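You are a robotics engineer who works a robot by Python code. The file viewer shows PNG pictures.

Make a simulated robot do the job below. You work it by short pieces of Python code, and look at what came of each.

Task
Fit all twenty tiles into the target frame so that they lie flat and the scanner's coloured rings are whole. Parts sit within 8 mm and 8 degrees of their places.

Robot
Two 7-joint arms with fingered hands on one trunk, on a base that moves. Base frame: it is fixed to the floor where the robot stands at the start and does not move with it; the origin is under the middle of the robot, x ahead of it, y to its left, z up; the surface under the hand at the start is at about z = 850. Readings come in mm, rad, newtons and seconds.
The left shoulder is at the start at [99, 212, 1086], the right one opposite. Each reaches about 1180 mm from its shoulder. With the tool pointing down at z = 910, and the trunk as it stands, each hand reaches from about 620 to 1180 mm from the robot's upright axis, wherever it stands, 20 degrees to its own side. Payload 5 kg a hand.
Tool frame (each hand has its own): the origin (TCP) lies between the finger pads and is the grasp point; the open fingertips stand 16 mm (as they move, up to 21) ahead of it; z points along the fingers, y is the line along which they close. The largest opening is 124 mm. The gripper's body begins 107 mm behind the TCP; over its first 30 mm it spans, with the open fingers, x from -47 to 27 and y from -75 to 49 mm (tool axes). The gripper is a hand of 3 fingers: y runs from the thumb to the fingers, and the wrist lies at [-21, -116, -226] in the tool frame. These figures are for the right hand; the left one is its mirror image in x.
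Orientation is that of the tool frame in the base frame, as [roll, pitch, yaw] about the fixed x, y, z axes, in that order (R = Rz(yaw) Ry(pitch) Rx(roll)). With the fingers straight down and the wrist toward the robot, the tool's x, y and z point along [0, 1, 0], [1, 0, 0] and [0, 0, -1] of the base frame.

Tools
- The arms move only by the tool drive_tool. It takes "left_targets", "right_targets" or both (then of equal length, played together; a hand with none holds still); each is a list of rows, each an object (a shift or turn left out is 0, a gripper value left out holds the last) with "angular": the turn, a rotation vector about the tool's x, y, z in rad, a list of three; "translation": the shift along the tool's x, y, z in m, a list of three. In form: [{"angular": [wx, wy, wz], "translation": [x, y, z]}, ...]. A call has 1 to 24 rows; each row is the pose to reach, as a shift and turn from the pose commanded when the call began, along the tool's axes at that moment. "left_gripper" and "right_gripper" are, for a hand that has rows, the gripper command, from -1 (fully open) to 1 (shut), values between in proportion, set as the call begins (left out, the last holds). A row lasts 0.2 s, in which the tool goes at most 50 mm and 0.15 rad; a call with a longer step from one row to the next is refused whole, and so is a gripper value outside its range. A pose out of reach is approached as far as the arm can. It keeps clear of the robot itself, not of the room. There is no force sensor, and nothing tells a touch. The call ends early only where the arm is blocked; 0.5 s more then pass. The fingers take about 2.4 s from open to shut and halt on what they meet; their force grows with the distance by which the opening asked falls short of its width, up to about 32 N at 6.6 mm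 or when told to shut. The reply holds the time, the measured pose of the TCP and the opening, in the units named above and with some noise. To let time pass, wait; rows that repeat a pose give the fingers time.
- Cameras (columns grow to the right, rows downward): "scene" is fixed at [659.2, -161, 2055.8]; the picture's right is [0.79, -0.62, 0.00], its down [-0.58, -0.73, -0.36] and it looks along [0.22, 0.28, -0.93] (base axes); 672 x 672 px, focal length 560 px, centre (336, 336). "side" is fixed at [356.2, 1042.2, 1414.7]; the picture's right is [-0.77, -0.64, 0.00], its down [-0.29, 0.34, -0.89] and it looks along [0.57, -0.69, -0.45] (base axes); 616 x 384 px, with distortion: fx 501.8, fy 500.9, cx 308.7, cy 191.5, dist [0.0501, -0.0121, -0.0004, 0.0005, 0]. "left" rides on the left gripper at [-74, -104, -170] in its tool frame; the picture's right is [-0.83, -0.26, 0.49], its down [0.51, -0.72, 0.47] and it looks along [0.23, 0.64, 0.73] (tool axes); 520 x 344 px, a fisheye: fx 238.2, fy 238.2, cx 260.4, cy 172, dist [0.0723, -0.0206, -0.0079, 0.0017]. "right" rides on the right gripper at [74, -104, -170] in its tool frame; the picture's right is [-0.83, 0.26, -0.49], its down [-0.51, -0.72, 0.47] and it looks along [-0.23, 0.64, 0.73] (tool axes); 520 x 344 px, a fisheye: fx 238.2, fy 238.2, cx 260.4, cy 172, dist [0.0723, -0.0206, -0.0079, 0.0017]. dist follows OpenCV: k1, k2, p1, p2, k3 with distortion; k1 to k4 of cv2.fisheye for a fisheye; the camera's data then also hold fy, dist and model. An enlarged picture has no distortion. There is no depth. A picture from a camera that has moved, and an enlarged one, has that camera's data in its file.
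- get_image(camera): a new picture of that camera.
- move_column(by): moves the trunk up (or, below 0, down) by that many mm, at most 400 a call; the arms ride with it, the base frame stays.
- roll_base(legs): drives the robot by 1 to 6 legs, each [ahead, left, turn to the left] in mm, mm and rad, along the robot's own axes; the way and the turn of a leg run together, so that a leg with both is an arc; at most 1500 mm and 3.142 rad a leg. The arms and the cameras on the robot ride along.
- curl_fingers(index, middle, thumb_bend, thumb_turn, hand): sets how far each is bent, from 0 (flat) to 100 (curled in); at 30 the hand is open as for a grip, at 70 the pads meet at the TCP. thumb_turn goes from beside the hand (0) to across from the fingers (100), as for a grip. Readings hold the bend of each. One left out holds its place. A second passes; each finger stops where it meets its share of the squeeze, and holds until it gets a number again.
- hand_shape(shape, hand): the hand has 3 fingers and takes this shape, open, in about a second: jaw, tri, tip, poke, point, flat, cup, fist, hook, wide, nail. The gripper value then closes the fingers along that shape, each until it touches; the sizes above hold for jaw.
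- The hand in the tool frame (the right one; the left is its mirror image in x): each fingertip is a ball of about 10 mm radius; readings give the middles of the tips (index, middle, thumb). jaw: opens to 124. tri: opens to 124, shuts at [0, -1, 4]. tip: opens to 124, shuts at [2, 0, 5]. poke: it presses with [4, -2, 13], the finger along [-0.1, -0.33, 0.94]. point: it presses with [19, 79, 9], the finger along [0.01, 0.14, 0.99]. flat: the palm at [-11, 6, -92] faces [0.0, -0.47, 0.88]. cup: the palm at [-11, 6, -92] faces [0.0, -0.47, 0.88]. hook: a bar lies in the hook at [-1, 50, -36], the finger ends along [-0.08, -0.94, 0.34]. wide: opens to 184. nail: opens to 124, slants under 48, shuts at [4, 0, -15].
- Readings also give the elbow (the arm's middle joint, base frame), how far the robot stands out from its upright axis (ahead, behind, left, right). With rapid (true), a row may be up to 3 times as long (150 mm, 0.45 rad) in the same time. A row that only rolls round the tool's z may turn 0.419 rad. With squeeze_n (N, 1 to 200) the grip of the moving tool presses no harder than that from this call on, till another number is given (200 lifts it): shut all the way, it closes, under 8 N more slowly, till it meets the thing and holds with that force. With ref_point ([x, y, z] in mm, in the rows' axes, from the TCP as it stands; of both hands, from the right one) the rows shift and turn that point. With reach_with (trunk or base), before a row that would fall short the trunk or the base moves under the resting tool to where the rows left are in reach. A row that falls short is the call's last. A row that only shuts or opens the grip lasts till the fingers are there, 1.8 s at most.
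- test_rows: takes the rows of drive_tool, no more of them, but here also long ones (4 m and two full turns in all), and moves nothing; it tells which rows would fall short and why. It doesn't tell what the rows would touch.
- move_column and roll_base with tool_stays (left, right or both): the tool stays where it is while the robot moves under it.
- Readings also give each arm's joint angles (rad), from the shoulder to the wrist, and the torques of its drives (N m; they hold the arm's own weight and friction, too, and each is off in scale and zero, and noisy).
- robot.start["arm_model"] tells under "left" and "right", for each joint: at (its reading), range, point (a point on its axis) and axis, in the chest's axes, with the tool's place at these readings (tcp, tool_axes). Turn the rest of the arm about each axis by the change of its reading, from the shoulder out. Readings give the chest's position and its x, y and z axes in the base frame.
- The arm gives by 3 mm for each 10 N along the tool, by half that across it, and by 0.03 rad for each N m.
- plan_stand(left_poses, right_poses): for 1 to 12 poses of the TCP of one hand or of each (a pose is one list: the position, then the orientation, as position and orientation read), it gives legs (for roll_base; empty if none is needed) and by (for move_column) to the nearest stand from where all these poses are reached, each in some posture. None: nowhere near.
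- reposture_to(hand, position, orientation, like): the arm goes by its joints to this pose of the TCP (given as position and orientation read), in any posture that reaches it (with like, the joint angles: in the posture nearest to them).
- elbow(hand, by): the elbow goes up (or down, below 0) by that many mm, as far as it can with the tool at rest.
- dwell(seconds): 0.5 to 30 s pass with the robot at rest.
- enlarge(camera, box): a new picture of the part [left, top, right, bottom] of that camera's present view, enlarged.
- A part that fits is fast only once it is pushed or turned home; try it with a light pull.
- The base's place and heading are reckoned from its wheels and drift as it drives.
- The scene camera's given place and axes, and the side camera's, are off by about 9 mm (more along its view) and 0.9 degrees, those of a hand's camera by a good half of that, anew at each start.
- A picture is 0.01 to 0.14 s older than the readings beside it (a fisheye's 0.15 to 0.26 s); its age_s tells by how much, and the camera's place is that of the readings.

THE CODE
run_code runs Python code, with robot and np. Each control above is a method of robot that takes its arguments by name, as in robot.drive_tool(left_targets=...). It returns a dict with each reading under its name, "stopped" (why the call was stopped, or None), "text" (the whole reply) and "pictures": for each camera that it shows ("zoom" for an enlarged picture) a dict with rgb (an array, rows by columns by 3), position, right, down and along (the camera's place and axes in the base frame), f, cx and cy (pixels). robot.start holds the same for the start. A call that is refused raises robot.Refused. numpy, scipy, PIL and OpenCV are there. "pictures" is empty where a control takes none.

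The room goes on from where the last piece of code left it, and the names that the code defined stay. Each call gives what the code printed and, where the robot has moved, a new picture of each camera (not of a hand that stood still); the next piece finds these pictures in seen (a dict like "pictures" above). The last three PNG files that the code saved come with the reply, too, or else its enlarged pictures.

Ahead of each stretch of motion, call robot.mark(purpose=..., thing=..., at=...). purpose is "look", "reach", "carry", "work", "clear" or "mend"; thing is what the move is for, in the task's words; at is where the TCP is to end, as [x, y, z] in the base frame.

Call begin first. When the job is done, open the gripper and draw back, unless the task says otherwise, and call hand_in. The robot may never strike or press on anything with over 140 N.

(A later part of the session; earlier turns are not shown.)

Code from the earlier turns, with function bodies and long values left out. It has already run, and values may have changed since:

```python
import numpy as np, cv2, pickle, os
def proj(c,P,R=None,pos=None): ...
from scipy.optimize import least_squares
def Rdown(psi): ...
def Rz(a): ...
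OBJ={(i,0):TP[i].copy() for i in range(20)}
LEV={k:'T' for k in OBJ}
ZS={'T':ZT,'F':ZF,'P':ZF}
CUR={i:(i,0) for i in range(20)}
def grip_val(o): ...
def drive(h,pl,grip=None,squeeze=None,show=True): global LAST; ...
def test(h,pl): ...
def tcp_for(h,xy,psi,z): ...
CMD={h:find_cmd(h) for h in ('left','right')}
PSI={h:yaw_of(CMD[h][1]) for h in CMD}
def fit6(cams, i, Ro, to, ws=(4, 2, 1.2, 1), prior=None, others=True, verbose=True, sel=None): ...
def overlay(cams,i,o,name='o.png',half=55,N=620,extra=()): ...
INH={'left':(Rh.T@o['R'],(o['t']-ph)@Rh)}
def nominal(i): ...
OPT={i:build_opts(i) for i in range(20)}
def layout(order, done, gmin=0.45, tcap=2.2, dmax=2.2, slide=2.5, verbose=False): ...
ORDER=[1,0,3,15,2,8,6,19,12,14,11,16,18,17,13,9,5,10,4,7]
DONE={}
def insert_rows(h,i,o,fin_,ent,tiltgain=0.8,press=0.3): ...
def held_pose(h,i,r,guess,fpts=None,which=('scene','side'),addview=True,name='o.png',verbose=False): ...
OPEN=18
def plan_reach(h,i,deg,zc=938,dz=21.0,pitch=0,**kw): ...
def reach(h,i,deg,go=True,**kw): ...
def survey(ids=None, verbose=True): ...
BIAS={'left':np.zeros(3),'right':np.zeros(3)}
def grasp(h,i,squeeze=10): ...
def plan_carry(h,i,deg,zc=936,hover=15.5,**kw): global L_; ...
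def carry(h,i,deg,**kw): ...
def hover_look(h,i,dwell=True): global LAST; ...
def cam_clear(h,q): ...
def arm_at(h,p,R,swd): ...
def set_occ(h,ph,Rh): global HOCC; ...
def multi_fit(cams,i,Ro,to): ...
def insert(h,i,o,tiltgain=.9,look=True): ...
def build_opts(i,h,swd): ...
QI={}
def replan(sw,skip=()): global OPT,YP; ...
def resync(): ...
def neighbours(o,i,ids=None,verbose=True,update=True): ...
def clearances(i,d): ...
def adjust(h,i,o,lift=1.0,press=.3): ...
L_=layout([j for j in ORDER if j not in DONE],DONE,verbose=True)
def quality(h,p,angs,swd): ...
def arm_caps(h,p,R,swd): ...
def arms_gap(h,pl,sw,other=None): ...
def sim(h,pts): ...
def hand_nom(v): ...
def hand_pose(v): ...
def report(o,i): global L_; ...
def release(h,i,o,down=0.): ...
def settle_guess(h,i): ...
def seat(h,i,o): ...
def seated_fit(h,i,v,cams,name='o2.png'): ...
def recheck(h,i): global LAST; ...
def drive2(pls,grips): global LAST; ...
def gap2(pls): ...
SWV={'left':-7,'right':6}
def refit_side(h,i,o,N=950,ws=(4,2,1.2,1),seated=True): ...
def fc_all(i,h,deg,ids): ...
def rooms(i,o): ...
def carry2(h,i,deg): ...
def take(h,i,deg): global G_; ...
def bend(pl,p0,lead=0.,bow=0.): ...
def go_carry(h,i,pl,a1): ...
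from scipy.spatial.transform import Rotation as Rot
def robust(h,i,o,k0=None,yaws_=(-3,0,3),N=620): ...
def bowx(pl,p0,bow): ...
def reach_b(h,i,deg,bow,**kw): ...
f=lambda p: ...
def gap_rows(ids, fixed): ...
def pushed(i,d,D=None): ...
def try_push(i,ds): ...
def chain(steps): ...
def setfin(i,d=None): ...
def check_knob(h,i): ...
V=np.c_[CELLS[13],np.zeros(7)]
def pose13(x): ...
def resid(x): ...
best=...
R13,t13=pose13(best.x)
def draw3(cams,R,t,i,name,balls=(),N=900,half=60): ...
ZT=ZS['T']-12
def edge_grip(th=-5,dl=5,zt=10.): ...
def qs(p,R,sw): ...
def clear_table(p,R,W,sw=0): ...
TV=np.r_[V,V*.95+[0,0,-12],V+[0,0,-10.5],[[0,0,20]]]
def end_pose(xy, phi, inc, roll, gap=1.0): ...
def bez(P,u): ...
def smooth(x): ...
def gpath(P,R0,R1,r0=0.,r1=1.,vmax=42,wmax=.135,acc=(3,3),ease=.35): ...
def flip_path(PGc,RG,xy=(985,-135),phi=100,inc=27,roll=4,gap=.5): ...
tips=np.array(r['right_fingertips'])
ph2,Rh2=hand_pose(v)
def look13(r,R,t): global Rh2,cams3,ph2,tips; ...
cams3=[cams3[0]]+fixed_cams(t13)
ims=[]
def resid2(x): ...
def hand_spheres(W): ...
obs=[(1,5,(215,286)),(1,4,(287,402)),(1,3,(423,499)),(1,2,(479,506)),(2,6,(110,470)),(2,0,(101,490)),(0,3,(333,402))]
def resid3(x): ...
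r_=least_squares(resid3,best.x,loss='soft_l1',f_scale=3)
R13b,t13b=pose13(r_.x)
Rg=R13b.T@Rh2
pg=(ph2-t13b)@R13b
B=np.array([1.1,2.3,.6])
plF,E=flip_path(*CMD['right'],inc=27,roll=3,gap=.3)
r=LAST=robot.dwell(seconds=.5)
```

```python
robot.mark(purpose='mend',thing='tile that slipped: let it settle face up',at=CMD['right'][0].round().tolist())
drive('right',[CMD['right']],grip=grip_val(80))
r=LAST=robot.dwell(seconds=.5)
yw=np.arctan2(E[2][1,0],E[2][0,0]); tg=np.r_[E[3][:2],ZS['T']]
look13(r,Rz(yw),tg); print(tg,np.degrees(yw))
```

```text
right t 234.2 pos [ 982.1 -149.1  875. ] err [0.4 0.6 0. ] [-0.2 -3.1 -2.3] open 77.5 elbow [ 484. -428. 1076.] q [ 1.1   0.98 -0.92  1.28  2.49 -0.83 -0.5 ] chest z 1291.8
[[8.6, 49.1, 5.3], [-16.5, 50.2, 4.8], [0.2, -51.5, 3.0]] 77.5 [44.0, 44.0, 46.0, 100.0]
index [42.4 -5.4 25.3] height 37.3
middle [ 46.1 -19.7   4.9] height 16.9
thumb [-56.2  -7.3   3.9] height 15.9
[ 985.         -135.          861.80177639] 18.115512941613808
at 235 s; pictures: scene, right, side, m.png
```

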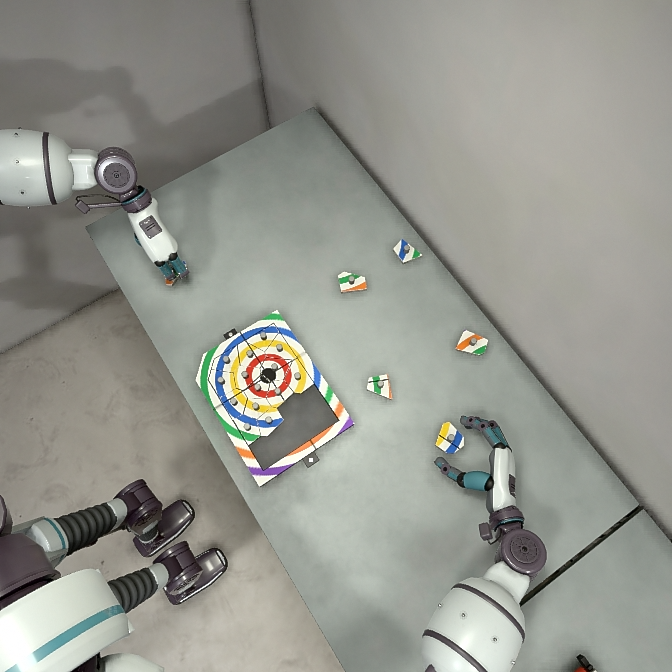

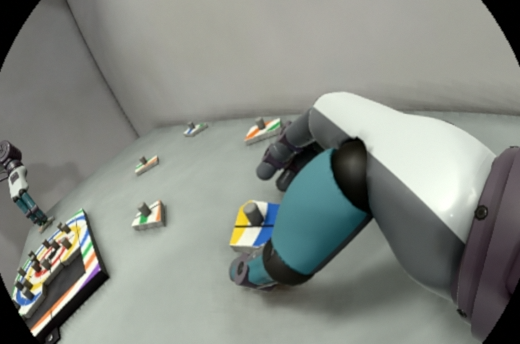

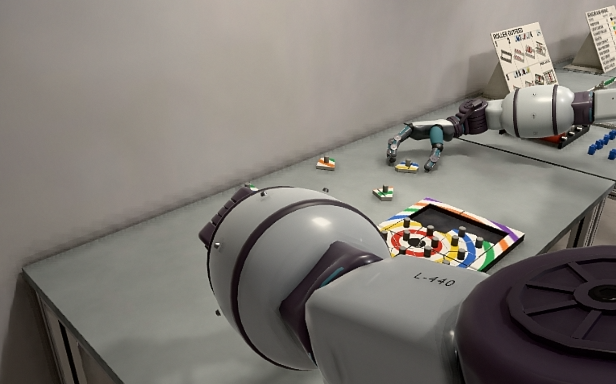

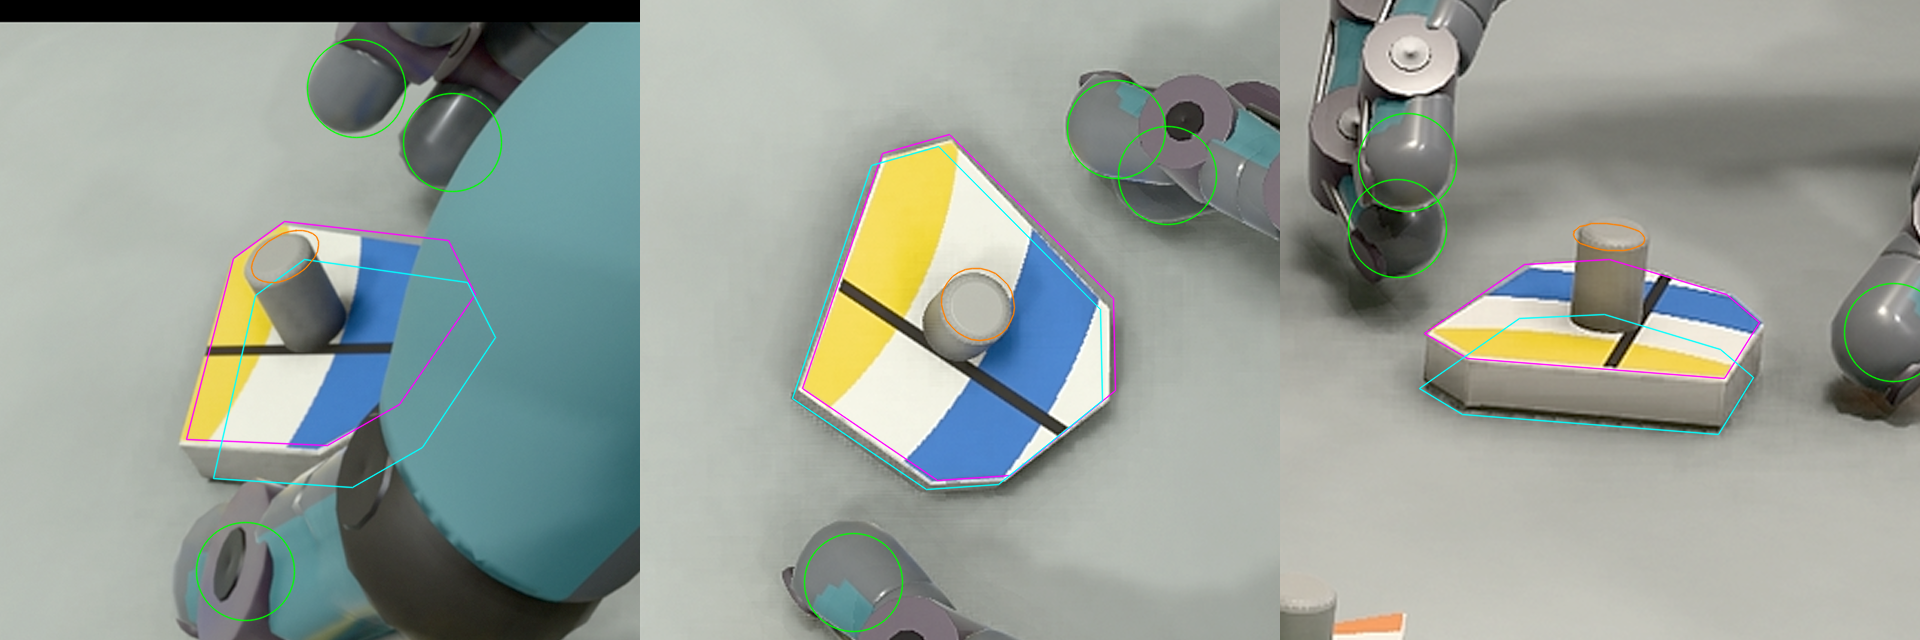

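```python
set_occ('right',ph2,Rh2)
oo=fit6(cams3[1:],13,Rz(yw),tg,ws=(4,2,1.2,1),prior=(Rz(yw),tg,np.r_[.002,.002,.1,5,5,.2])); set_occ(None,0,0)
overlay(cams3,13,oo,'o.png')
print(CUR[13],LEV[13,0],[k for k in OBJ if k!='F' and k[0]==13])
k=(13,2); OBJ[k]=np.r_[oo['t'][:2],oo['yaw']]; LEV[k]='T'; CUR[13]=k
deg=42+np.degrees(oo['yaw']-OBJ['F'][2])-3.5; print('pick yaw',deg)
R1=Rdown(np.radians(deg)); p1=tcp_for('right',oo['t'][:2],np.radians(deg),ZS['T']+18.5); print(p1, BIAS['right'])
PSI['right']=np.radians(deg)
sv=CMD['right']; CMD['right']=(p1+[0,-100,40],R1); plx,_=plan_reach('right',13,deg,dz=18.5); CMD['right']=sv; print(plx[-1][0])
p1=plx[-1][0]; p0,R0=CMD['right']
plK=gpath([p0,p0+[0,0,62],p1+[0,0,68],p1],R0,R1,r0=.12,r1=.8,vmax=20,wmax=.14,acc=(1.5,3),ease=.2); print(len(plK),test('right',plK))
for p,R in plK: print(p.round(),clear_table(p+B,R,60)[::2],qs(p,R,-10)[1].min().round(2),qs(p,R,-10)[0].round(1))
```

```text
tile 13 t [ 983.99 -135.65  861.75] yaw 16.83 tilt [-0.01 -0.03] n [190, 109] frac 0.99 rms 0.10 sd [0.09 0.08 0.08] [0.03 0.02 0.04]
None T [(13, 0)]
pick yaw 60.17991752854671
[ 979.52926637 -135.39262697  880.30177639] [0.8 1.1 0.4]
[ 978.72926637 -136.49262697  879.90177639]
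13 every row is in reach
[ 982. -150.  884.] (np.float64(13.7), 98) 0.39 [ 1.1  1.  -0.9  1.3  2.5 -0.8 -0.5]
[ 982. -149.  894.] (np.float64(24.4), 118) 0.46 [ 1.1  1.  -0.9  1.3  2.4 -0.9 -0.5]
[ 981. -149.  902.] (np.float64(31.2), 139) 0.54 [ 1.2  1.  -1.   1.3  2.3 -0.9 -0.5]
[ 981. -148.  909.] (np.float64(37.8), 158) 0.61 [ 1.3  1.  -1.   1.4  2.2 -0.9 -0.5]
[ 981. -147.  915.] (np.float64(44.4), 178) 0.69 [ 1.3  1.  -1.   1.4  2.2 -0.9 -0.5]
[ 981. -146.  922.] (np.float64(51.3), 196) 0.78 [ 1.3  1.  -1.1  1.4  2.1 -0.9 -0.6]
[ 980. -142.  926.] (np.float64(56.5), 212) 0.86 [ 1.4  1.  -1.1  1.5  2.  -1.  -0.6]
[ 979. -139.  920.] (np.float64(51.5), 218) 0.95 [ 1.4  1.  -1.1  1.5  1.9 -1.  -0.6]
[ 979. -138.  913.] (np.float64(46.0), 222) 1.0 [ 1.4  1.  -1.1  1.5  1.8 -1.  -0.6]
[ 979. -137.  905.] (np.float64(40.2), 224) 0.97 [ 1.4  1.  -1.1  1.5  1.7 -1.  -0.6]
[ 979. -137.  894.] (np.float64(29.8), 220) 0.96 [ 1.4  1.  -1.1  1.6  1.7 -1.  -0.7]
[ 979. -137.  884.] (np.float64(19.5), 211) 0.97 [ 1.4  1.  -1.1  1.5  1.7 -1.  -0.7]
[ 979. -136.  880.] (np.float64(15.2), 208) 0.97 [ 1.4  1.  -1.1  1.5  1.7 -1.  -0.7]
at 235 s; pictures: scene, side, o.png
```

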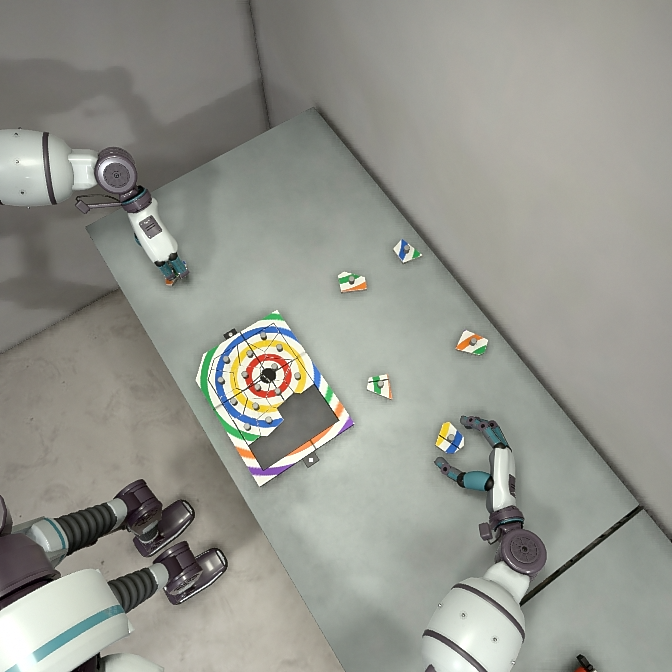

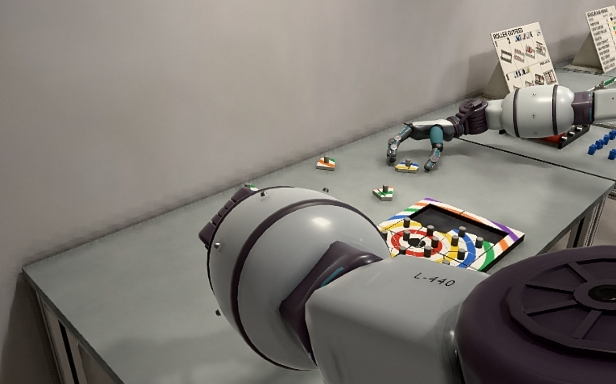

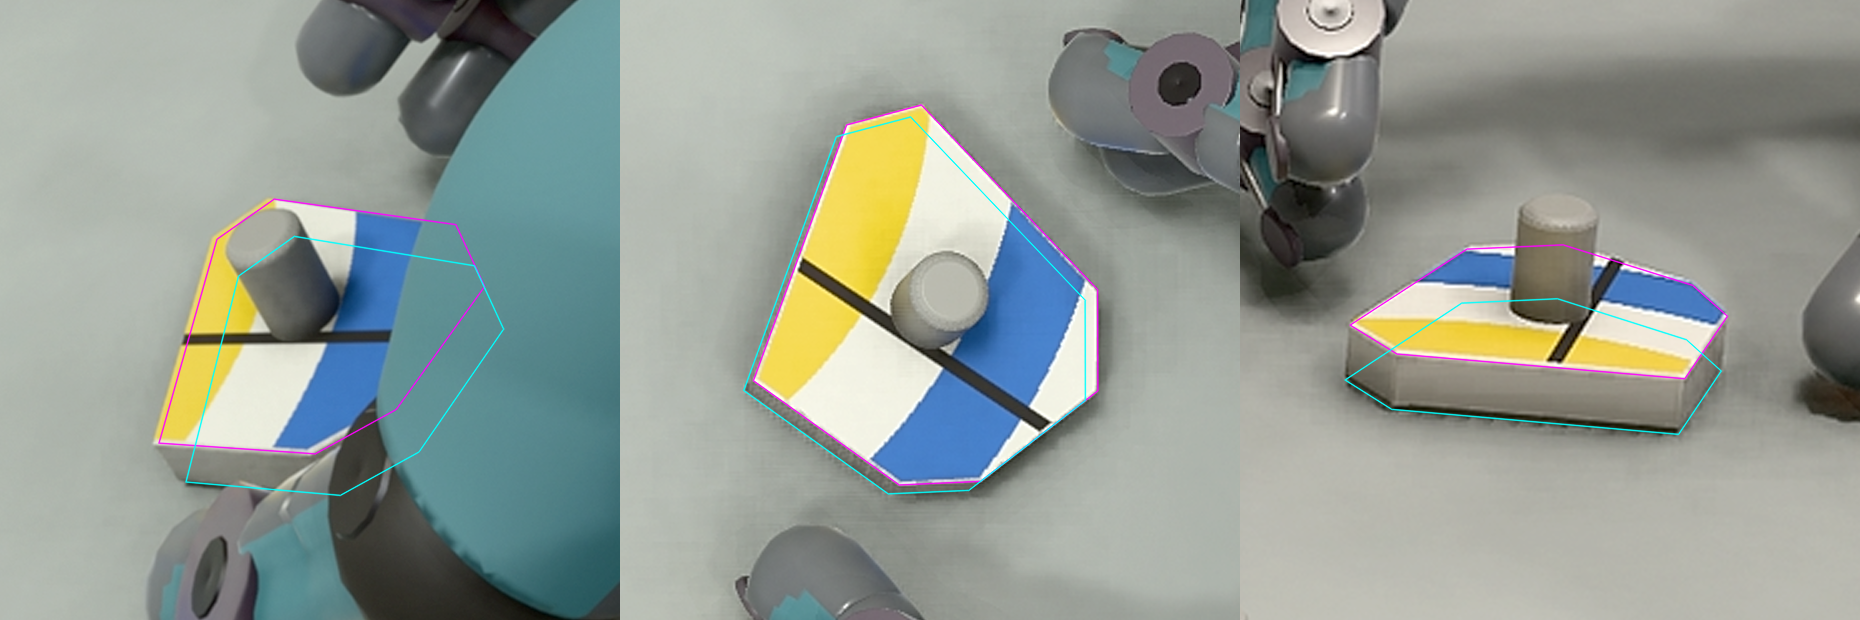

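```python
plK=gpath([p0,p0+[0,0,66],p1+[0,0,72],p1],R0,R1,r0=.1,r1=.72,vmax=20,wmax=.14,acc=(1.2,3),ease=.2); print(len(plK),test('right',plK))
robot.mark(purpose='mend',thing='tile that slipped: grip its knob anew',at=p1.round().tolist())
drive('right',plK,grip=grip_val(OPEN)); PSI['right']=np.radians(deg)
survey(verbose=False); k=check_knob('right',13)
```

```text
13 every row is in reach
right t 237.8 pos [ 979.1 -135.9  878.5] err [ 0.4  0.6 -1.4] [ 0.4 -2.5 -2.1] open 16.0 elbow [ 540. -431. 1150.] q [ 1.44  0.99 -1.19  1.54  1.68 -0.96 -0.68] chest z 1291.8
  knob in tool [-3.9  0.4 19.4] model [-3.2 -0.7 18.9] n [99] frac 1.00 swivel -8 cam [ 35. 105.]
at 238 s; pictures: scene, right, side, k.png
```

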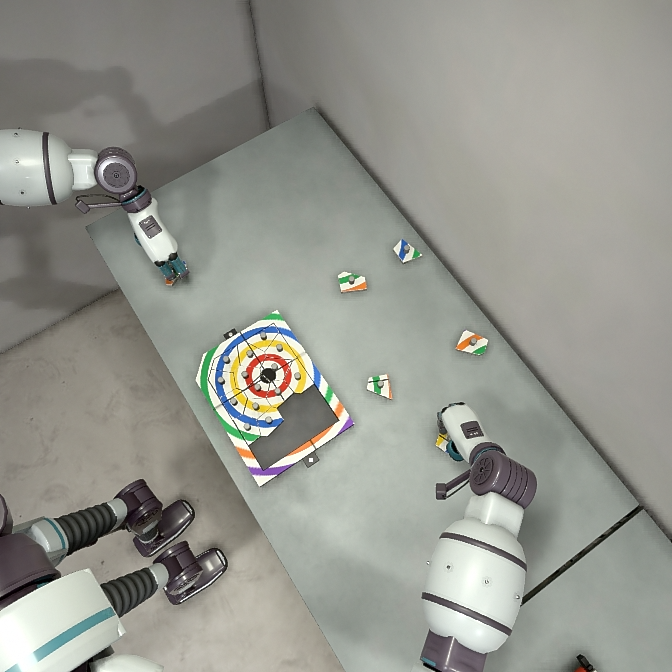

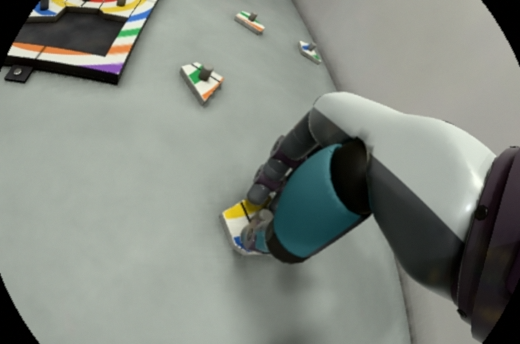

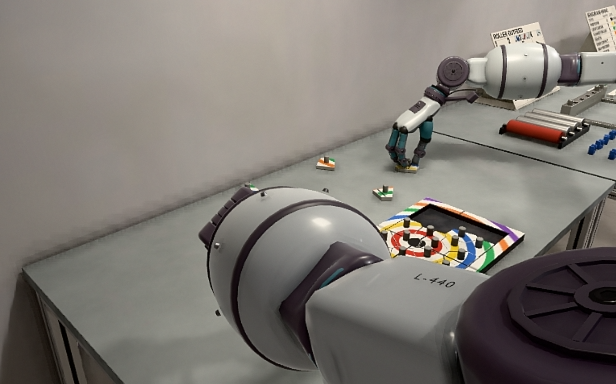

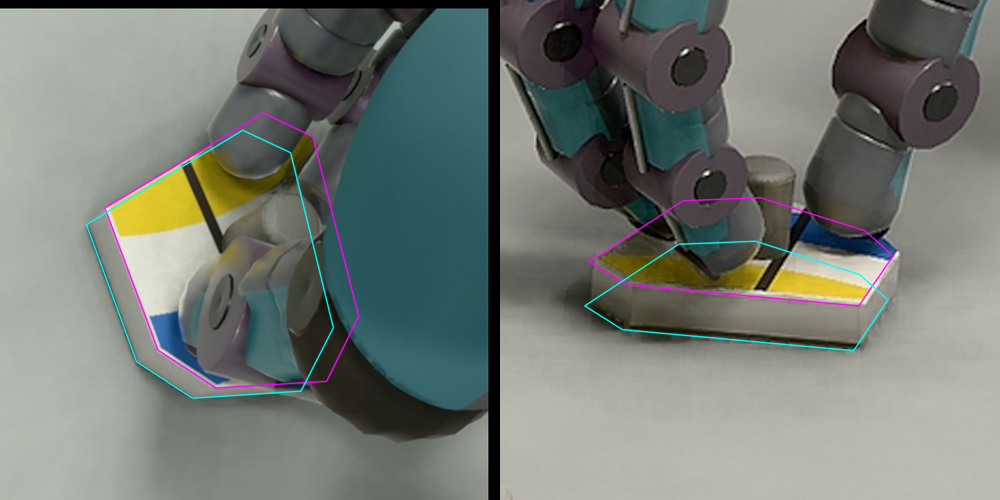

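```python
def take(h,i,deg,**kw):
    global G_
    G_=g=grasp(h,i); assert g['frac']>.8 and g['n'][0]>40 and 16.3<INH[h][1][2]<22.3, 'check grip fit'
    settle_guess(h,i); pl,a1,ok=plan_carry(h,i,deg,**dict(dict(ramp=3.0,vmax=38),**kw)); assert ok
    return go_carry(h,i,pl,a1)
o=take('right',13,42)
```

```text
tips [[8.3, 9.7, 5.8], [-15.5, 11.3, 6.4], [1.0, -11.3, 4.3]] opening 1.5
  in hand [-4.   2.9 18.5] tilt [ 0.7 -0.6] turned -5.8 shift [2.6 2.4 0.7] n [132] frac 0.99
13:2.0 9:1.4 5:1.3 10:1.5 4:1.4 7:1.2
carry right 13 14 rows to 47 deg; clear 19.8; every row is in reach final [ 0.06  0.62 -0.06] entry [ 1.21 -1.88]
  arms, wall (340, 211)
right t 242.4 pos [756.  121.9 900. ] err [ 0.4  0.5 -1.6] [2.4 2.9 1.2] open 0.0 elbow [ 546. -404. 1105.] q [ 1.35  0.91 -1.3   2.31  0.78 -1.04  0.59] chest z 1291.9
  swivel -13 cam [-55.  97.]
BA rms 0.141 Z {'T': np.float64(861.82), 'F': np.float64(867.78), 'P': np.float64(867.78)} sdZ 0.92 sc 0.9974 F [762.38 218.04] -4.85 [0.26 0.25]
  tile 13 t [762.26 124.68 883.43] yaw -3.84 tilt [2.32 0.34] n [137] frac 0.99 rms 0.10 sd [0.38 0.42 0.23] [0.17 0.06 0.33]
  tile 13 t [761.95 124.65 883.85] yaw -3.34 tilt [2.36 1.42] n [134, 3, 116] frac 0.98 rms 0.14 sd [0.16 0.12 0.13] [0.04 0.04 0.06]
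  frame pts 1212 nz [-2.   0.9 -0.3 -1.  -1.3  0.1] in hand [-3.2  2.9 18.8] [-2.2  1.7] asm [1.3  0.43 1.51] height 16.07
  nb 11 [169, 59] frac 0.98 sd 0.19 asm [ 0.47  0.75 -1.36] was [ 0.43  0.71 -1.31] 
  nb 17 [225, 110] frac 0.97 sd 0.15 asm [0.3  1.44 0.07] was [0.26 1.36 0.09] 
  nb 19 [102, 140] frac 1.00 sd 0.14 asm [ 0.81 -0.14 -0.02] was [ 0.82 -0.18 -0.06] 
  entry [ 1.25 -1.89 -0.02] room 2.0 final [ 0.05  0.61 -0.02] error [0.05 2.32 1.53] tilt [2.4 1.4] hand-only diff [ 0.31  0.03 -0.42] true-cmd [1.6 2.7 0.9]
at 243 s; pictures: scene, right, side, g.png, o.png
```

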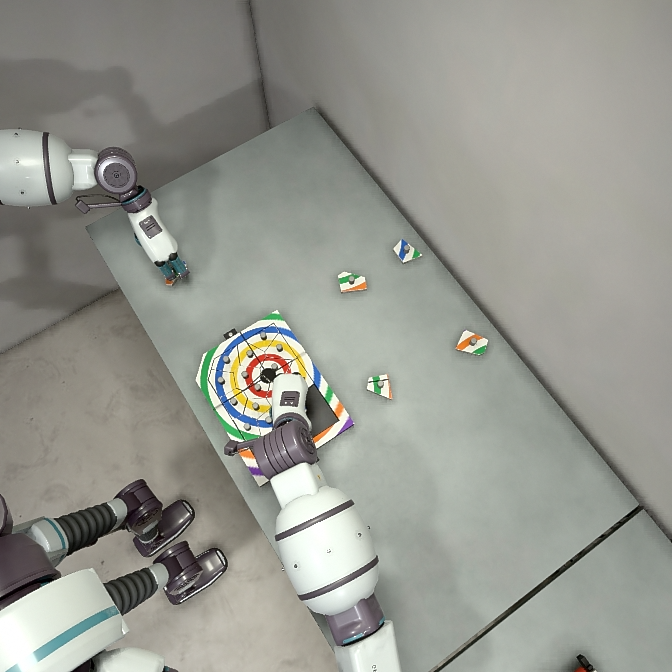

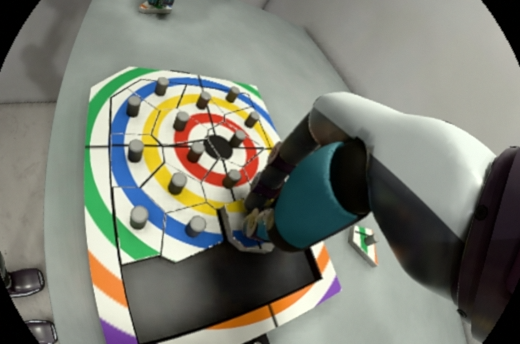

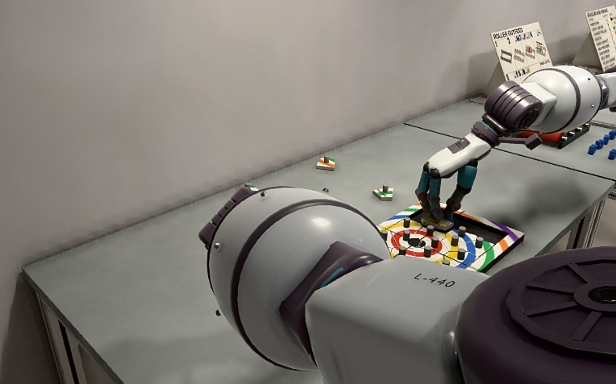

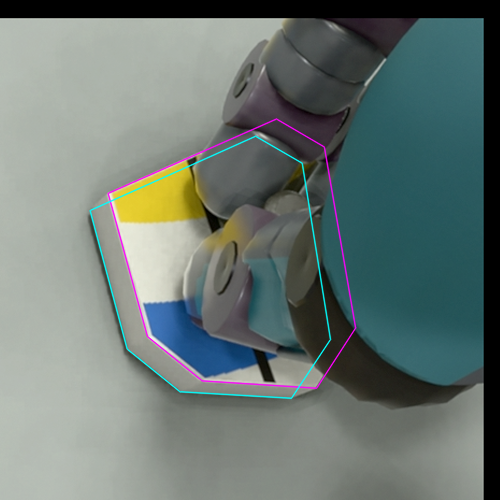

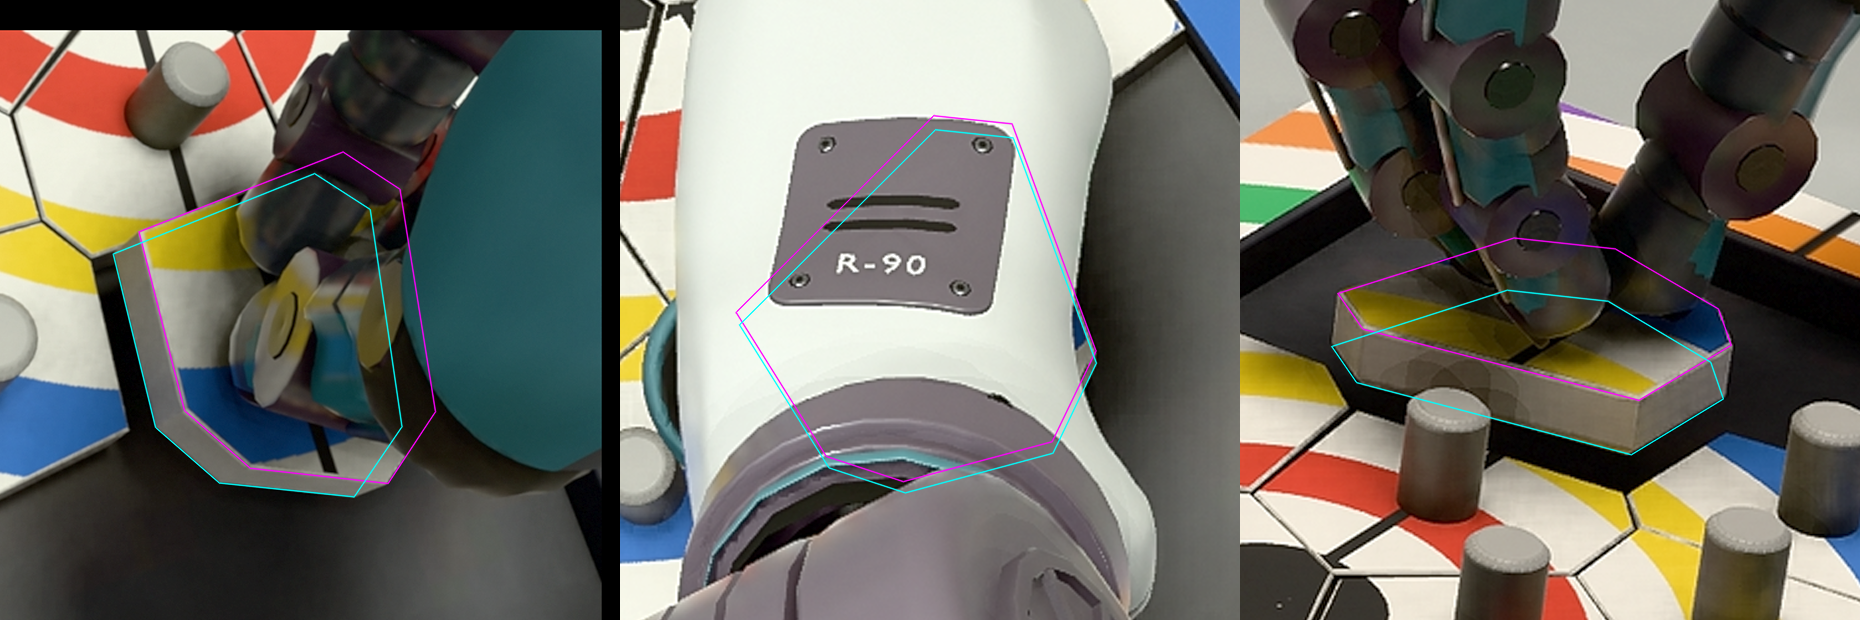

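```python
for e in ([1.25,-1.9,0],[1.6,-3,0],[2,-3.8,0]): print(e,clearances(13,np.array(e)))
for d in ((0,1.5,0),(0,2.2,0),(-.5,2.2,0),(0,3,0),(-.5,3.4,0)): chain([(13,d)])
print(fc_all(13,'right',46,list(DONE)))
```

```text
[1.25, -1.9, 0] {11: [4.3, 3.1], 19: [2.0, 2.0], 17: [2.1, 2.0]}
[1.6, -3, 0] {11: [5.5, 4.3], 19: [2.6, 2.6], 17: [2.4, 2.4]}
[2, -3.8, 0] {11: [6.3, 5.2], 19: [3.0, 3.0], 17: [2.9, 2.8]}
13 [0.  1.5 0. ] True {11: [-0.0, 0.2]}
9:1.5 5:1.5 10:1.7 4:1.5 7:1.4
     9 [-0.3 -0.5  0. ] [0.7 0.5 0. ] 1.47
     5 [-1.1  0.6  0. ] [0.  0.6 0. ] 1.51
     10 [-1.2  0.8  0. ] [-0.1  0.8  0. ] 1.69
     4 [0.7 0.4 0. ] [-0.4 -2.1  0. ] 1.51
     7 [-0.8  0.5  0. ] [-0.8  0.5  0. ] 1.41
13 [0.  2.2 0. ] True {19: [0.2, 0.2], 11: [-0.2, 0.5]}
9:1.5 5:1.6 10:2.0 4:1.6 7:1.6
     9 [-0.3  0.5  0. ] [0.7 0.5 0. ] 1.47
     5 [-1.   1.5  0. ] [0.3 0.7 0. ] 1.62
     10 [-1.9  1.1  0. ] [-0.1  1.1  0. ] 2.02
     4 [0.7 0.6 0. ] [-0.4 -1.9  0. ] 1.57
     7 [-1.2  0.7  0. ] [-1.2  0.7  0. ] 1.6
13 [-0.5  2.2  0. ] True {6: [0.1, 0.2], 11: [-0.2, 0.6]}
9:1.5 5:1.5 10:2.0 4:1.7 7:1.6
     9 [-0.3 -0.5  0. ] [0.7 0.5 0. ] 1.47
     5 [-1.3  1.6  0. ] [0.  0.6 0. ] 1.52
     10 [-2.3  0.9  0. ] [-0.4  1.1  0. ] 1.99
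     4 [0.7 0.4 0. ] [-0.5 -1.   0. ] 1.7
     7 [-1.7  0.7  0. ] [-1.7  0.7  0. ] 1.6
13 [0. 3. 0.] True {6: [0.3, 0.5], 19: [0.3, 0.9], 11: [-0.6, 1.2]}
9:1.5 5:1.7 10:2.2 4:1.6 7:1.6
     9 [-0.   0.5  0. ] [0.7 0.5 0. ] 1.47
     5 [-0.6  1.   0. ] [0.7 0.8 0. ] 1.69
     10 [-1.1  1.3  0. ] [1.  1.3 0. ] 2.2
     4 [0.1 1.2 0. ] [-0.4 -1.3  0. ] 1.59
     7 [-0.4  0.7  0. ] [-0.4  0.7  0. ] 1.6
13 [-0.5  3.4  0. ] True {6: [0.4, 0.8], 19: [0.3, 0.9], 14: [-0.3, 0.3], 11: [-0.7, 1.7]}
9:1.5 5:1.7 10:2.2 4:1.7 7:1.6
     9 [-0.1  0.5  0. ] [0.7 0.5 0. ] 1.47
     5 [-0.7  0.9  0. ] [0.6 0.8 0. ] 1.68
     10 [-1.1  1.3  0. ] [1.  1.3 0. ] 2.2
     4 [0.1 1.2 0. ] [-0.6 -0.2  0. ] 1.75
     7 [-0.4  0.7  0. ] [-0.4  0.7  0. ] 1.6
{19: 25.5, 14: 49.3, 11: 10.2, 16: 51.1, 17: 26.8}
at 243 s; pictures: none, as the robot has not moved
```

```python
L_[13]=(np.array([-.2,3.2,0]),np.array([1.7,-3.1,0]),2.4)
o2=seat('right',13,o)
```

```text
right t 244.8 pos [755.1 125.6 886.4] err [1.2 0.5 2. ] [0.  3.3 2.2] open 0.0 elbow [ 551. -396. 1090.] q [ 1.33  0.88 -1.32  2.31  0.69 -1.1   0.63] chest z 1292.0
  seated 13 asm [-0.24  2.6  -1.04] height 0.18 (by grip -0.41) tilt [-0.1 -0.4] n [85, 26] frac 0.94 rms 0.13 slip [ 0.3 -0.2  0.6]
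  nb 11 [168, 34] frac 1.00 sd 0.22 asm [-0.05  1.8  -0.57] was [ 0.47  0.75 -1.36] 
  nb 17 [222, 77] frac 0.95 sd 0.16 asm [0.26 1.57 0.11] was [0.3  1.44 0.07] 
  nb 19 [88, 171] frac 0.99 sd 0.14 asm [0.92 0.73 0.01] was [ 0.81 -0.14 -0.02] 
  off target [-0.04 -0.6  -1.04] gaps {11: [-0.0, 0.4], 19: [0.5, 0.2], 17: [0.8, 0.2]}
at 245 s; pictures: scene, right, side, o2.png
```

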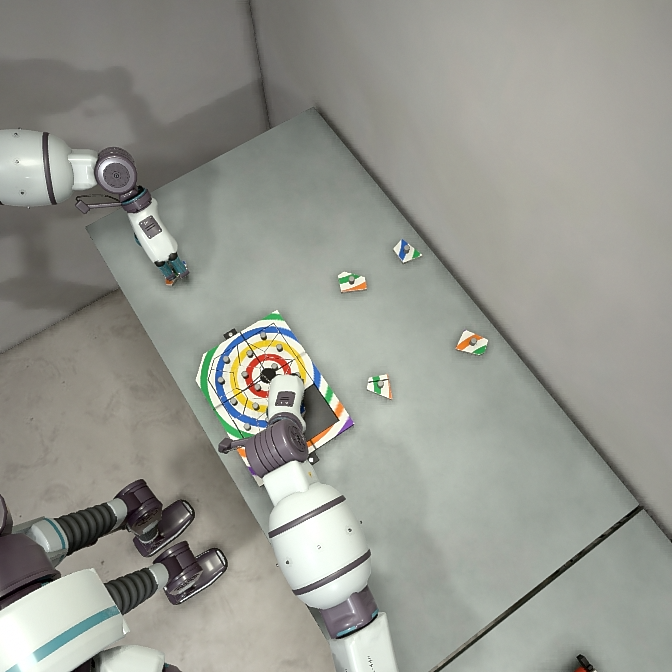

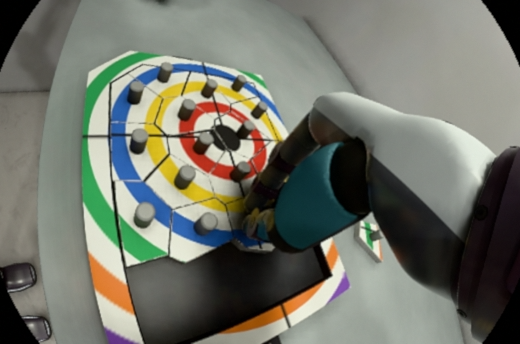

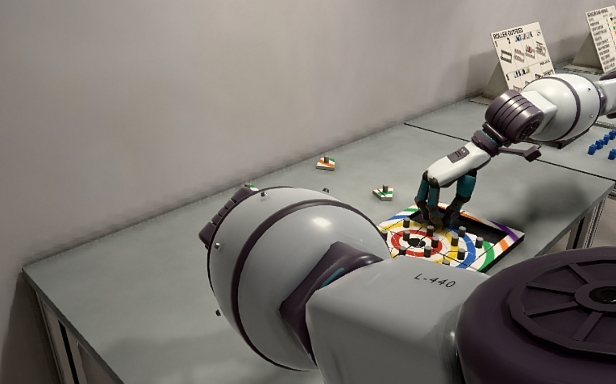

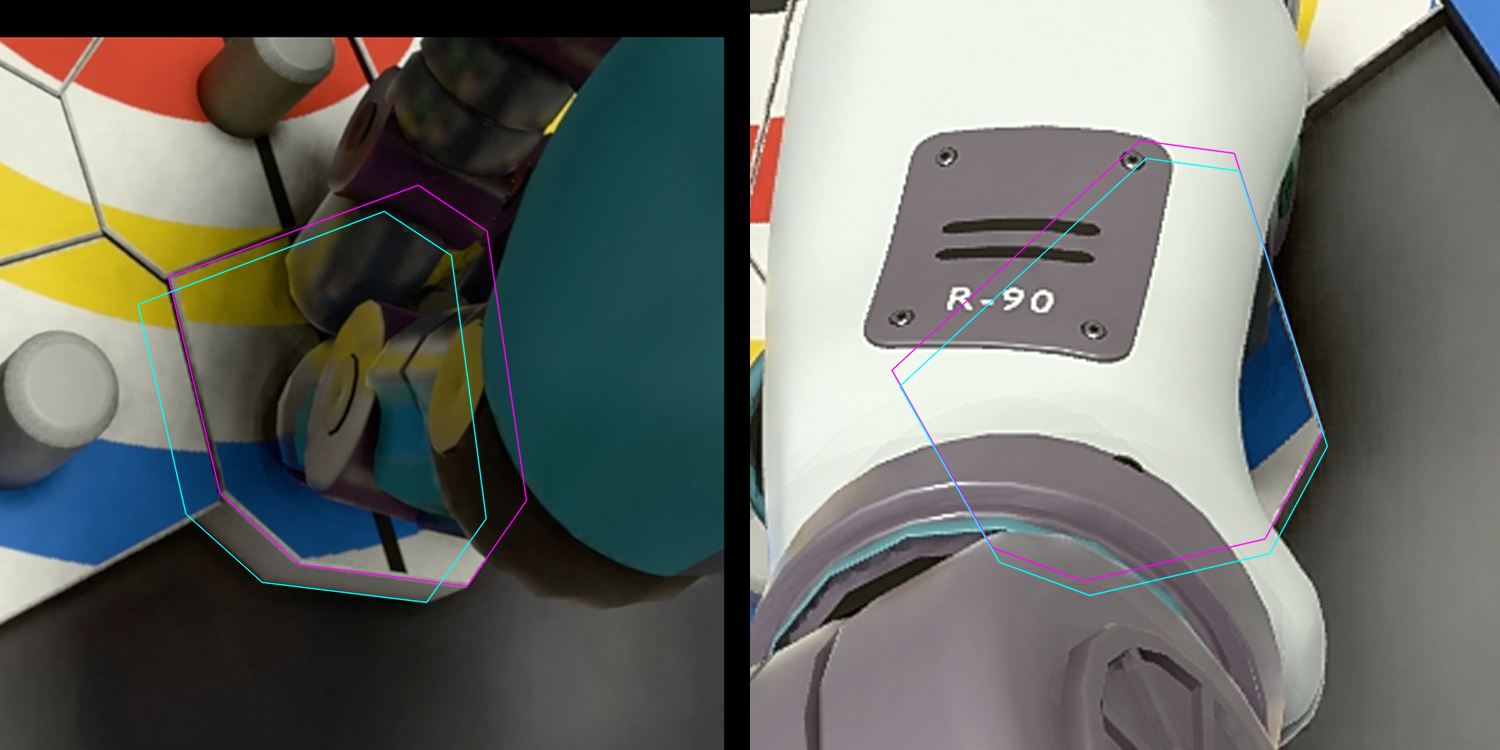

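```python
replan({'left':-9,'right':SWV['right']},skip=[13])
print([(round(np.degrees(a)),round(np.degrees(b)),round(c,1),np.round(QI[9,h,round(a,3),round(b,3)],2).tolist()) for h,a,b,c,fc in OPT[9]])
for d in (-50,-40,-30):
    pl,a=plan_reach('right',9,d,dz=19); print(d,len(pl),test('right',pl)[:80],arms_gap('right',pl,SWV),clear_table(*pl[-1],18))
```

```text
9 right -30 > 124 fingers 9.0 [  0.68   0.66 110.    82.57]
5 left -90 > -59 fingers 9.0 [  0.7    0.46  75.68 110.  ]
10 left -10 > -78 fingers 8.0 [  0.68   0.79 110.   110.  ]
4 left 20 > 4 fingers 9.0 [  0.67   0.34 110.   110.  ]
7 left -40 > -17 fingers 9.0 [  1.11   0.55 110.   110.  ]
[(-50, 104, np.float64(18.9), [0.49, 0.49, 110.0, 110.0]), (-40, 114, np.float64(18.4), [0.58, 0.58, 110.0, 91.8]), (-30, 124, np.float64(19.1), [0.68, 0.66, 110.0, 82.57]), (-20, 134, np.float64(21.4), [0.78, 0.66, 110.0, 72.98]), (-10, 144, np.float64(29.3), [0.88, 0.57, 110.0, 63.93]), (0, 154, np.float64(36.7), [0.88, 0.48, 110.0, 56.47])]
-50 19 every row is in reach (334, 29) (np.float64(15.1), [9.0, 19.0, 6.0], 208, 16)
-40 18 every row is in reach (334, 29) (np.float64(15.1), [9.0, 19.0, 6.0], 208, 15)
-30 17 every row is in reach (334, 26) (np.float64(15.1), [9.0, 19.0, 6.0], 208, 15)
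at 245 s; pictures: scene, side
```

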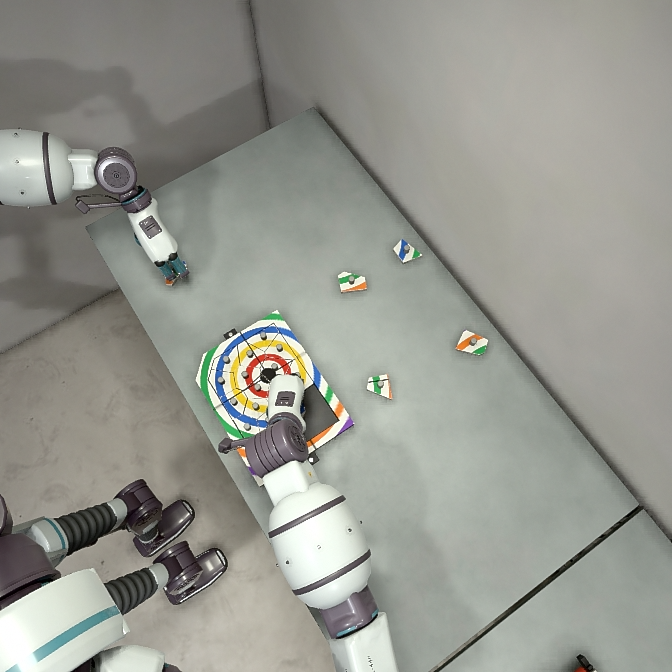

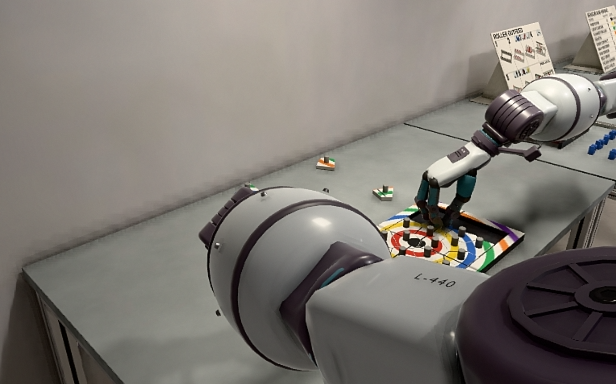

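```python
release('right',13,o2)
r=reach('right',9,-38,dz=19); survey(); k=check_knob('right',9)
```

```text
reach right 9 17 rows; every row is in reach
right t 250.4 pos [1170.3   -3.   879.2] err [-0.5  0.5 -1.2] [0.5 5.5 3.4] open 17.6 elbow [ 702. -197. 1102.] q [ 1.53  0.38 -1.15  1.15  0.48 -1.46  1.35] chest z 1292.3
  placed 1 278 0.08 moved [ 0.04  0.02 -0.03] asm [-0.42  0.86  0.12]
  placed 0 243 0.07 moved [ 0.02 -0.    0.  ] asm [0.81 0.22 0.3 ]
  placed 3 288 0.12 moved [ 0.03  0.02 -0.01] asm [0.74 0.83 0.07]
  placed 15 272 0.08 moved [-0.    0.1   0.04] asm [0.83 0.15 0.09]
  placed 2 277 0.10 moved [0.01 0.03 0.01] asm [-0.01  0.79  0.07]
  placed 8 229 0.07 moved [0.01 0.02 0.03] asm [0.48 1.89 0.32]
  placed 6 240 0.09 moved [ 0.14  0.31 -0.28] asm [ 0.3   0.45 -0.28]
  placed 19 291 0.08 moved [0.05 0.39 0.  ] asm [0.93 1.12 0.01]
  placed 12 261 0.11 moved [ 0.    0.01 -0.02] asm [-0.49  1.38 -0.51]
  placed 14 178 0.16 moved [-0.03  0.16 -0.25] asm [-0.35  0.63  0.12]
  placed 11 240 0.11 moved [-0.16 -0.04  0.34] asm [-0.2   1.74 -0.22]
  placed 16 207 0.19 moved [-0.02  0.12 -0.23] asm [ 0.35  0.98 -0.37]
  placed 18 215 0.08 moved [-0.    0.01  0.01] asm [ 0.55  2.24 -0.45]
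  placed 17 222 0.10 moved [-0.15 -0.2   0.12] asm [0.13 1.36 0.23]
  placed 13 267 0.13 moved [-0.49 -0.98  1.19] asm [-0.64  1.57  0.15]
  knob in tool [-4.5  1.6 19.7] model [-4.7  1.5 19. ] n [83] frac 0.98 swivel -24 cam [-93.  61.]
at 250 s; pictures: scene, right, side, k.png
```

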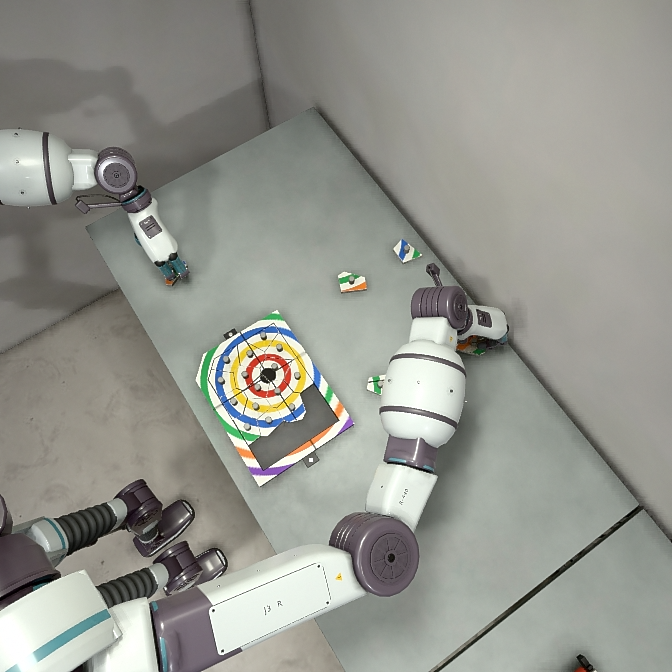

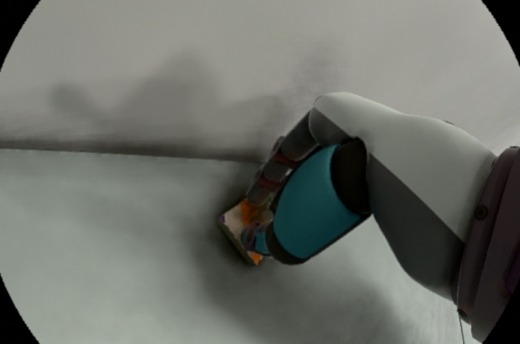

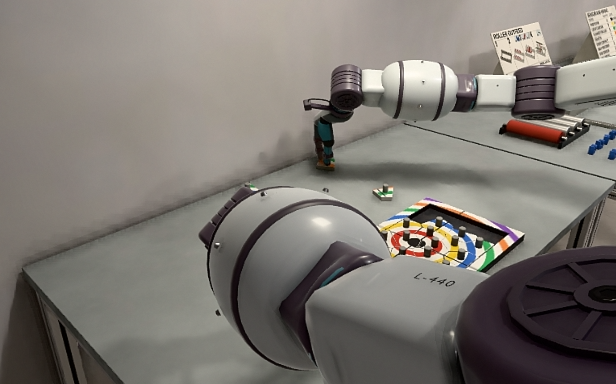

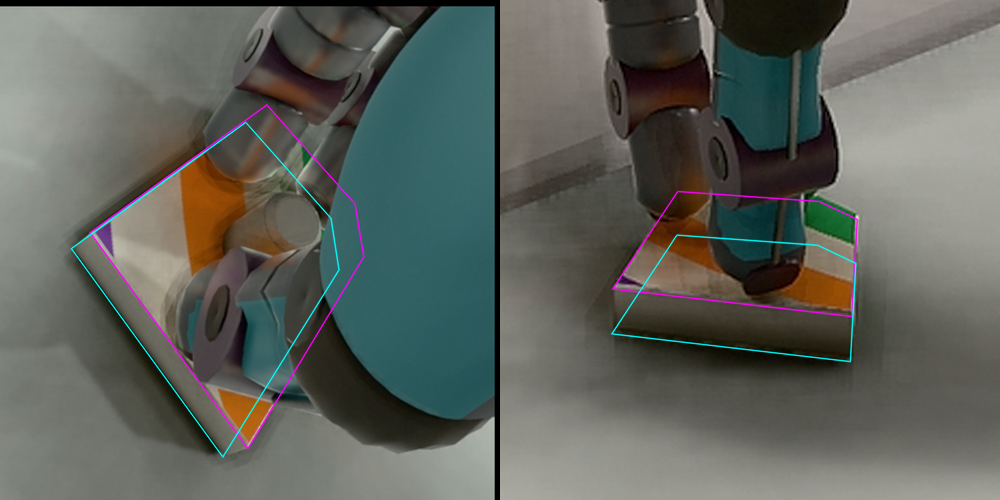

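```python
for dg in (112,116,120):
    p=tcp_for('right',nominal(9),np.radians(dg),902)
    print(dg,[(sw,np.round(cam_clear('right',qs(p,Rdown(np.radians(dg)),sw)[0])).tolist(),qs(p,Rdown(np.radians(dg)),sw)[1].min().round(2)) for sw in (-30,-24,-18,-12)])
rest=[j for j in ORDER if j not in DONE]; Lx=layout(rest,DONE,verbose=True,dmax=3.5)
for j in rest: print(j,(Lx[j][0]*[1,1,57.3]).round(2),(Lx[j][1]*[1,1,57.3]).round(2),round(Lx[j][2],2))
```

```text
112 [(-30, [80.0, 77.0], np.float64(0.27)), (-24, [73.0, 83.0], np.float64(0.27)), (-18, [66.0, 89.0], np.float64(0.27)), (-12, [59.0, 94.0], np.float64(0.27))]
116 [(-30, [84.0, 72.0], np.float64(0.29)), (-24, [78.0, 79.0], np.float64(0.29)), (-18, [71.0, 85.0], np.float64(0.29)), (-12, [64.0, 90.0], np.float64(0.29))]
120 [(-30, [88.0, 67.0], np.float64(0.31)), (-24, [82.0, 74.0], np.float64(0.31)), (-18, [76.0, 81.0], np.float64(0.31)), (-12, [69.0, 87.0], np.float64(0.31))]
9:1.4 5:1.3 10:1.6 4:1.6 7:1.7
9 [-0.35 -0.48  0.08] [0.59 0.45 0.08] 1.38
5 [-1.05  0.39  0.08] [-0.17  0.38  0.08] 1.3
10 [-1.21  0.68  0.03] [-0.1   0.68  0.03] 1.6
4 [-0.36  1.53  0.04] [-0.43 -0.31  0.04] 1.6
7 [-0.49  0.8   0.03] [-0.49  0.8   0.03] 1.69
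at 250 s; pictures: none, as the robot has not moved
```

```python
SWV['right']=-20
o=take('right',9,116)
```

```text
tips [[8.9, 7.8, 5.1], [-16.3, 11.5, 4.8], [0.6, -11.8, 3.4]] opening 3.7
  in hand [-4.6  1.8 17.7] tilt [-0.1 -0.4] turned -3.5 shift [0.5 0.  1.5] n [72] frac 0.99
9:1.4 5:1.3 10:1.6 4:1.6 7:1.7
carry right 9 24 rows to 116 deg; clear 17.8; every row is in reach final [-0.35 -0.48  0.08] entry [0.59 0.45]
  arms, wall (374, 29)
right t 257.2 pos [656.7  81.3 902.7] err [-0.3  0.5  1.8] [-1.9 -1.2  1.3] open 2.8 elbow [ 537. -416. 1119.] q [ 1.36  0.95 -1.27  2.2   1.72 -1.17 -0.94] chest z 1293.5
  swivel -11 cam [64. 91.]
BA rms 0.141 Z {'T': np.float64(861.85), 'F': np.float64(867.81), 'P': np.float64(867.81)} sdZ 0.92 sc 0.9973 F [762.46 218.07] -4.84 [0.25 0.24]
  tile 9 t [662.62  88.37 883.14] yaw -9.41 tilt [0.12 0.55] n [113] frac 0.99 rms 0.08 sd [0.49 0.57 0.34] [0.07 0.17 0.31]
  tile 9 t [662.55  88.02 883.38] yaw -9.86 tilt [-1.67  0.07] n [112, 21, 164] frac 1.00 rms 0.16 sd [0.15 0.13 0.09] [0.03 0.05 0.04]
  frame pts 715 nz [-1.2  1.4  0.8 -1.   0.1 -0.6] in hand [-5.4  1.7 18.8] [-0.5  3.8] asm [ 2.06  2.6  -5.02] height 15.57
  nb 17 [0, 123] frac 1.00 sd 0.30 asm [0.05 1.32 0.37] was [0.13 1.36 0.23] 
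  nb 18 [0, 47] frac 1.00 sd 0.87 asm [ 0.72  2.17 -0.1 ] was [ 0.55  2.24 -0.45] not used
  entry [0.54 0.4  0.08] room 1.3 final [-0.35 -0.48  0.08] error [ 1.52  2.2  -5.1 ] tilt [-1.7  0.1] hand-only diff [ 0.07  0.35 -0.24] true-cmd [1.9 2.7 1.2]
at 258 s; pictures: scene, right, side, g.png, o.png
```

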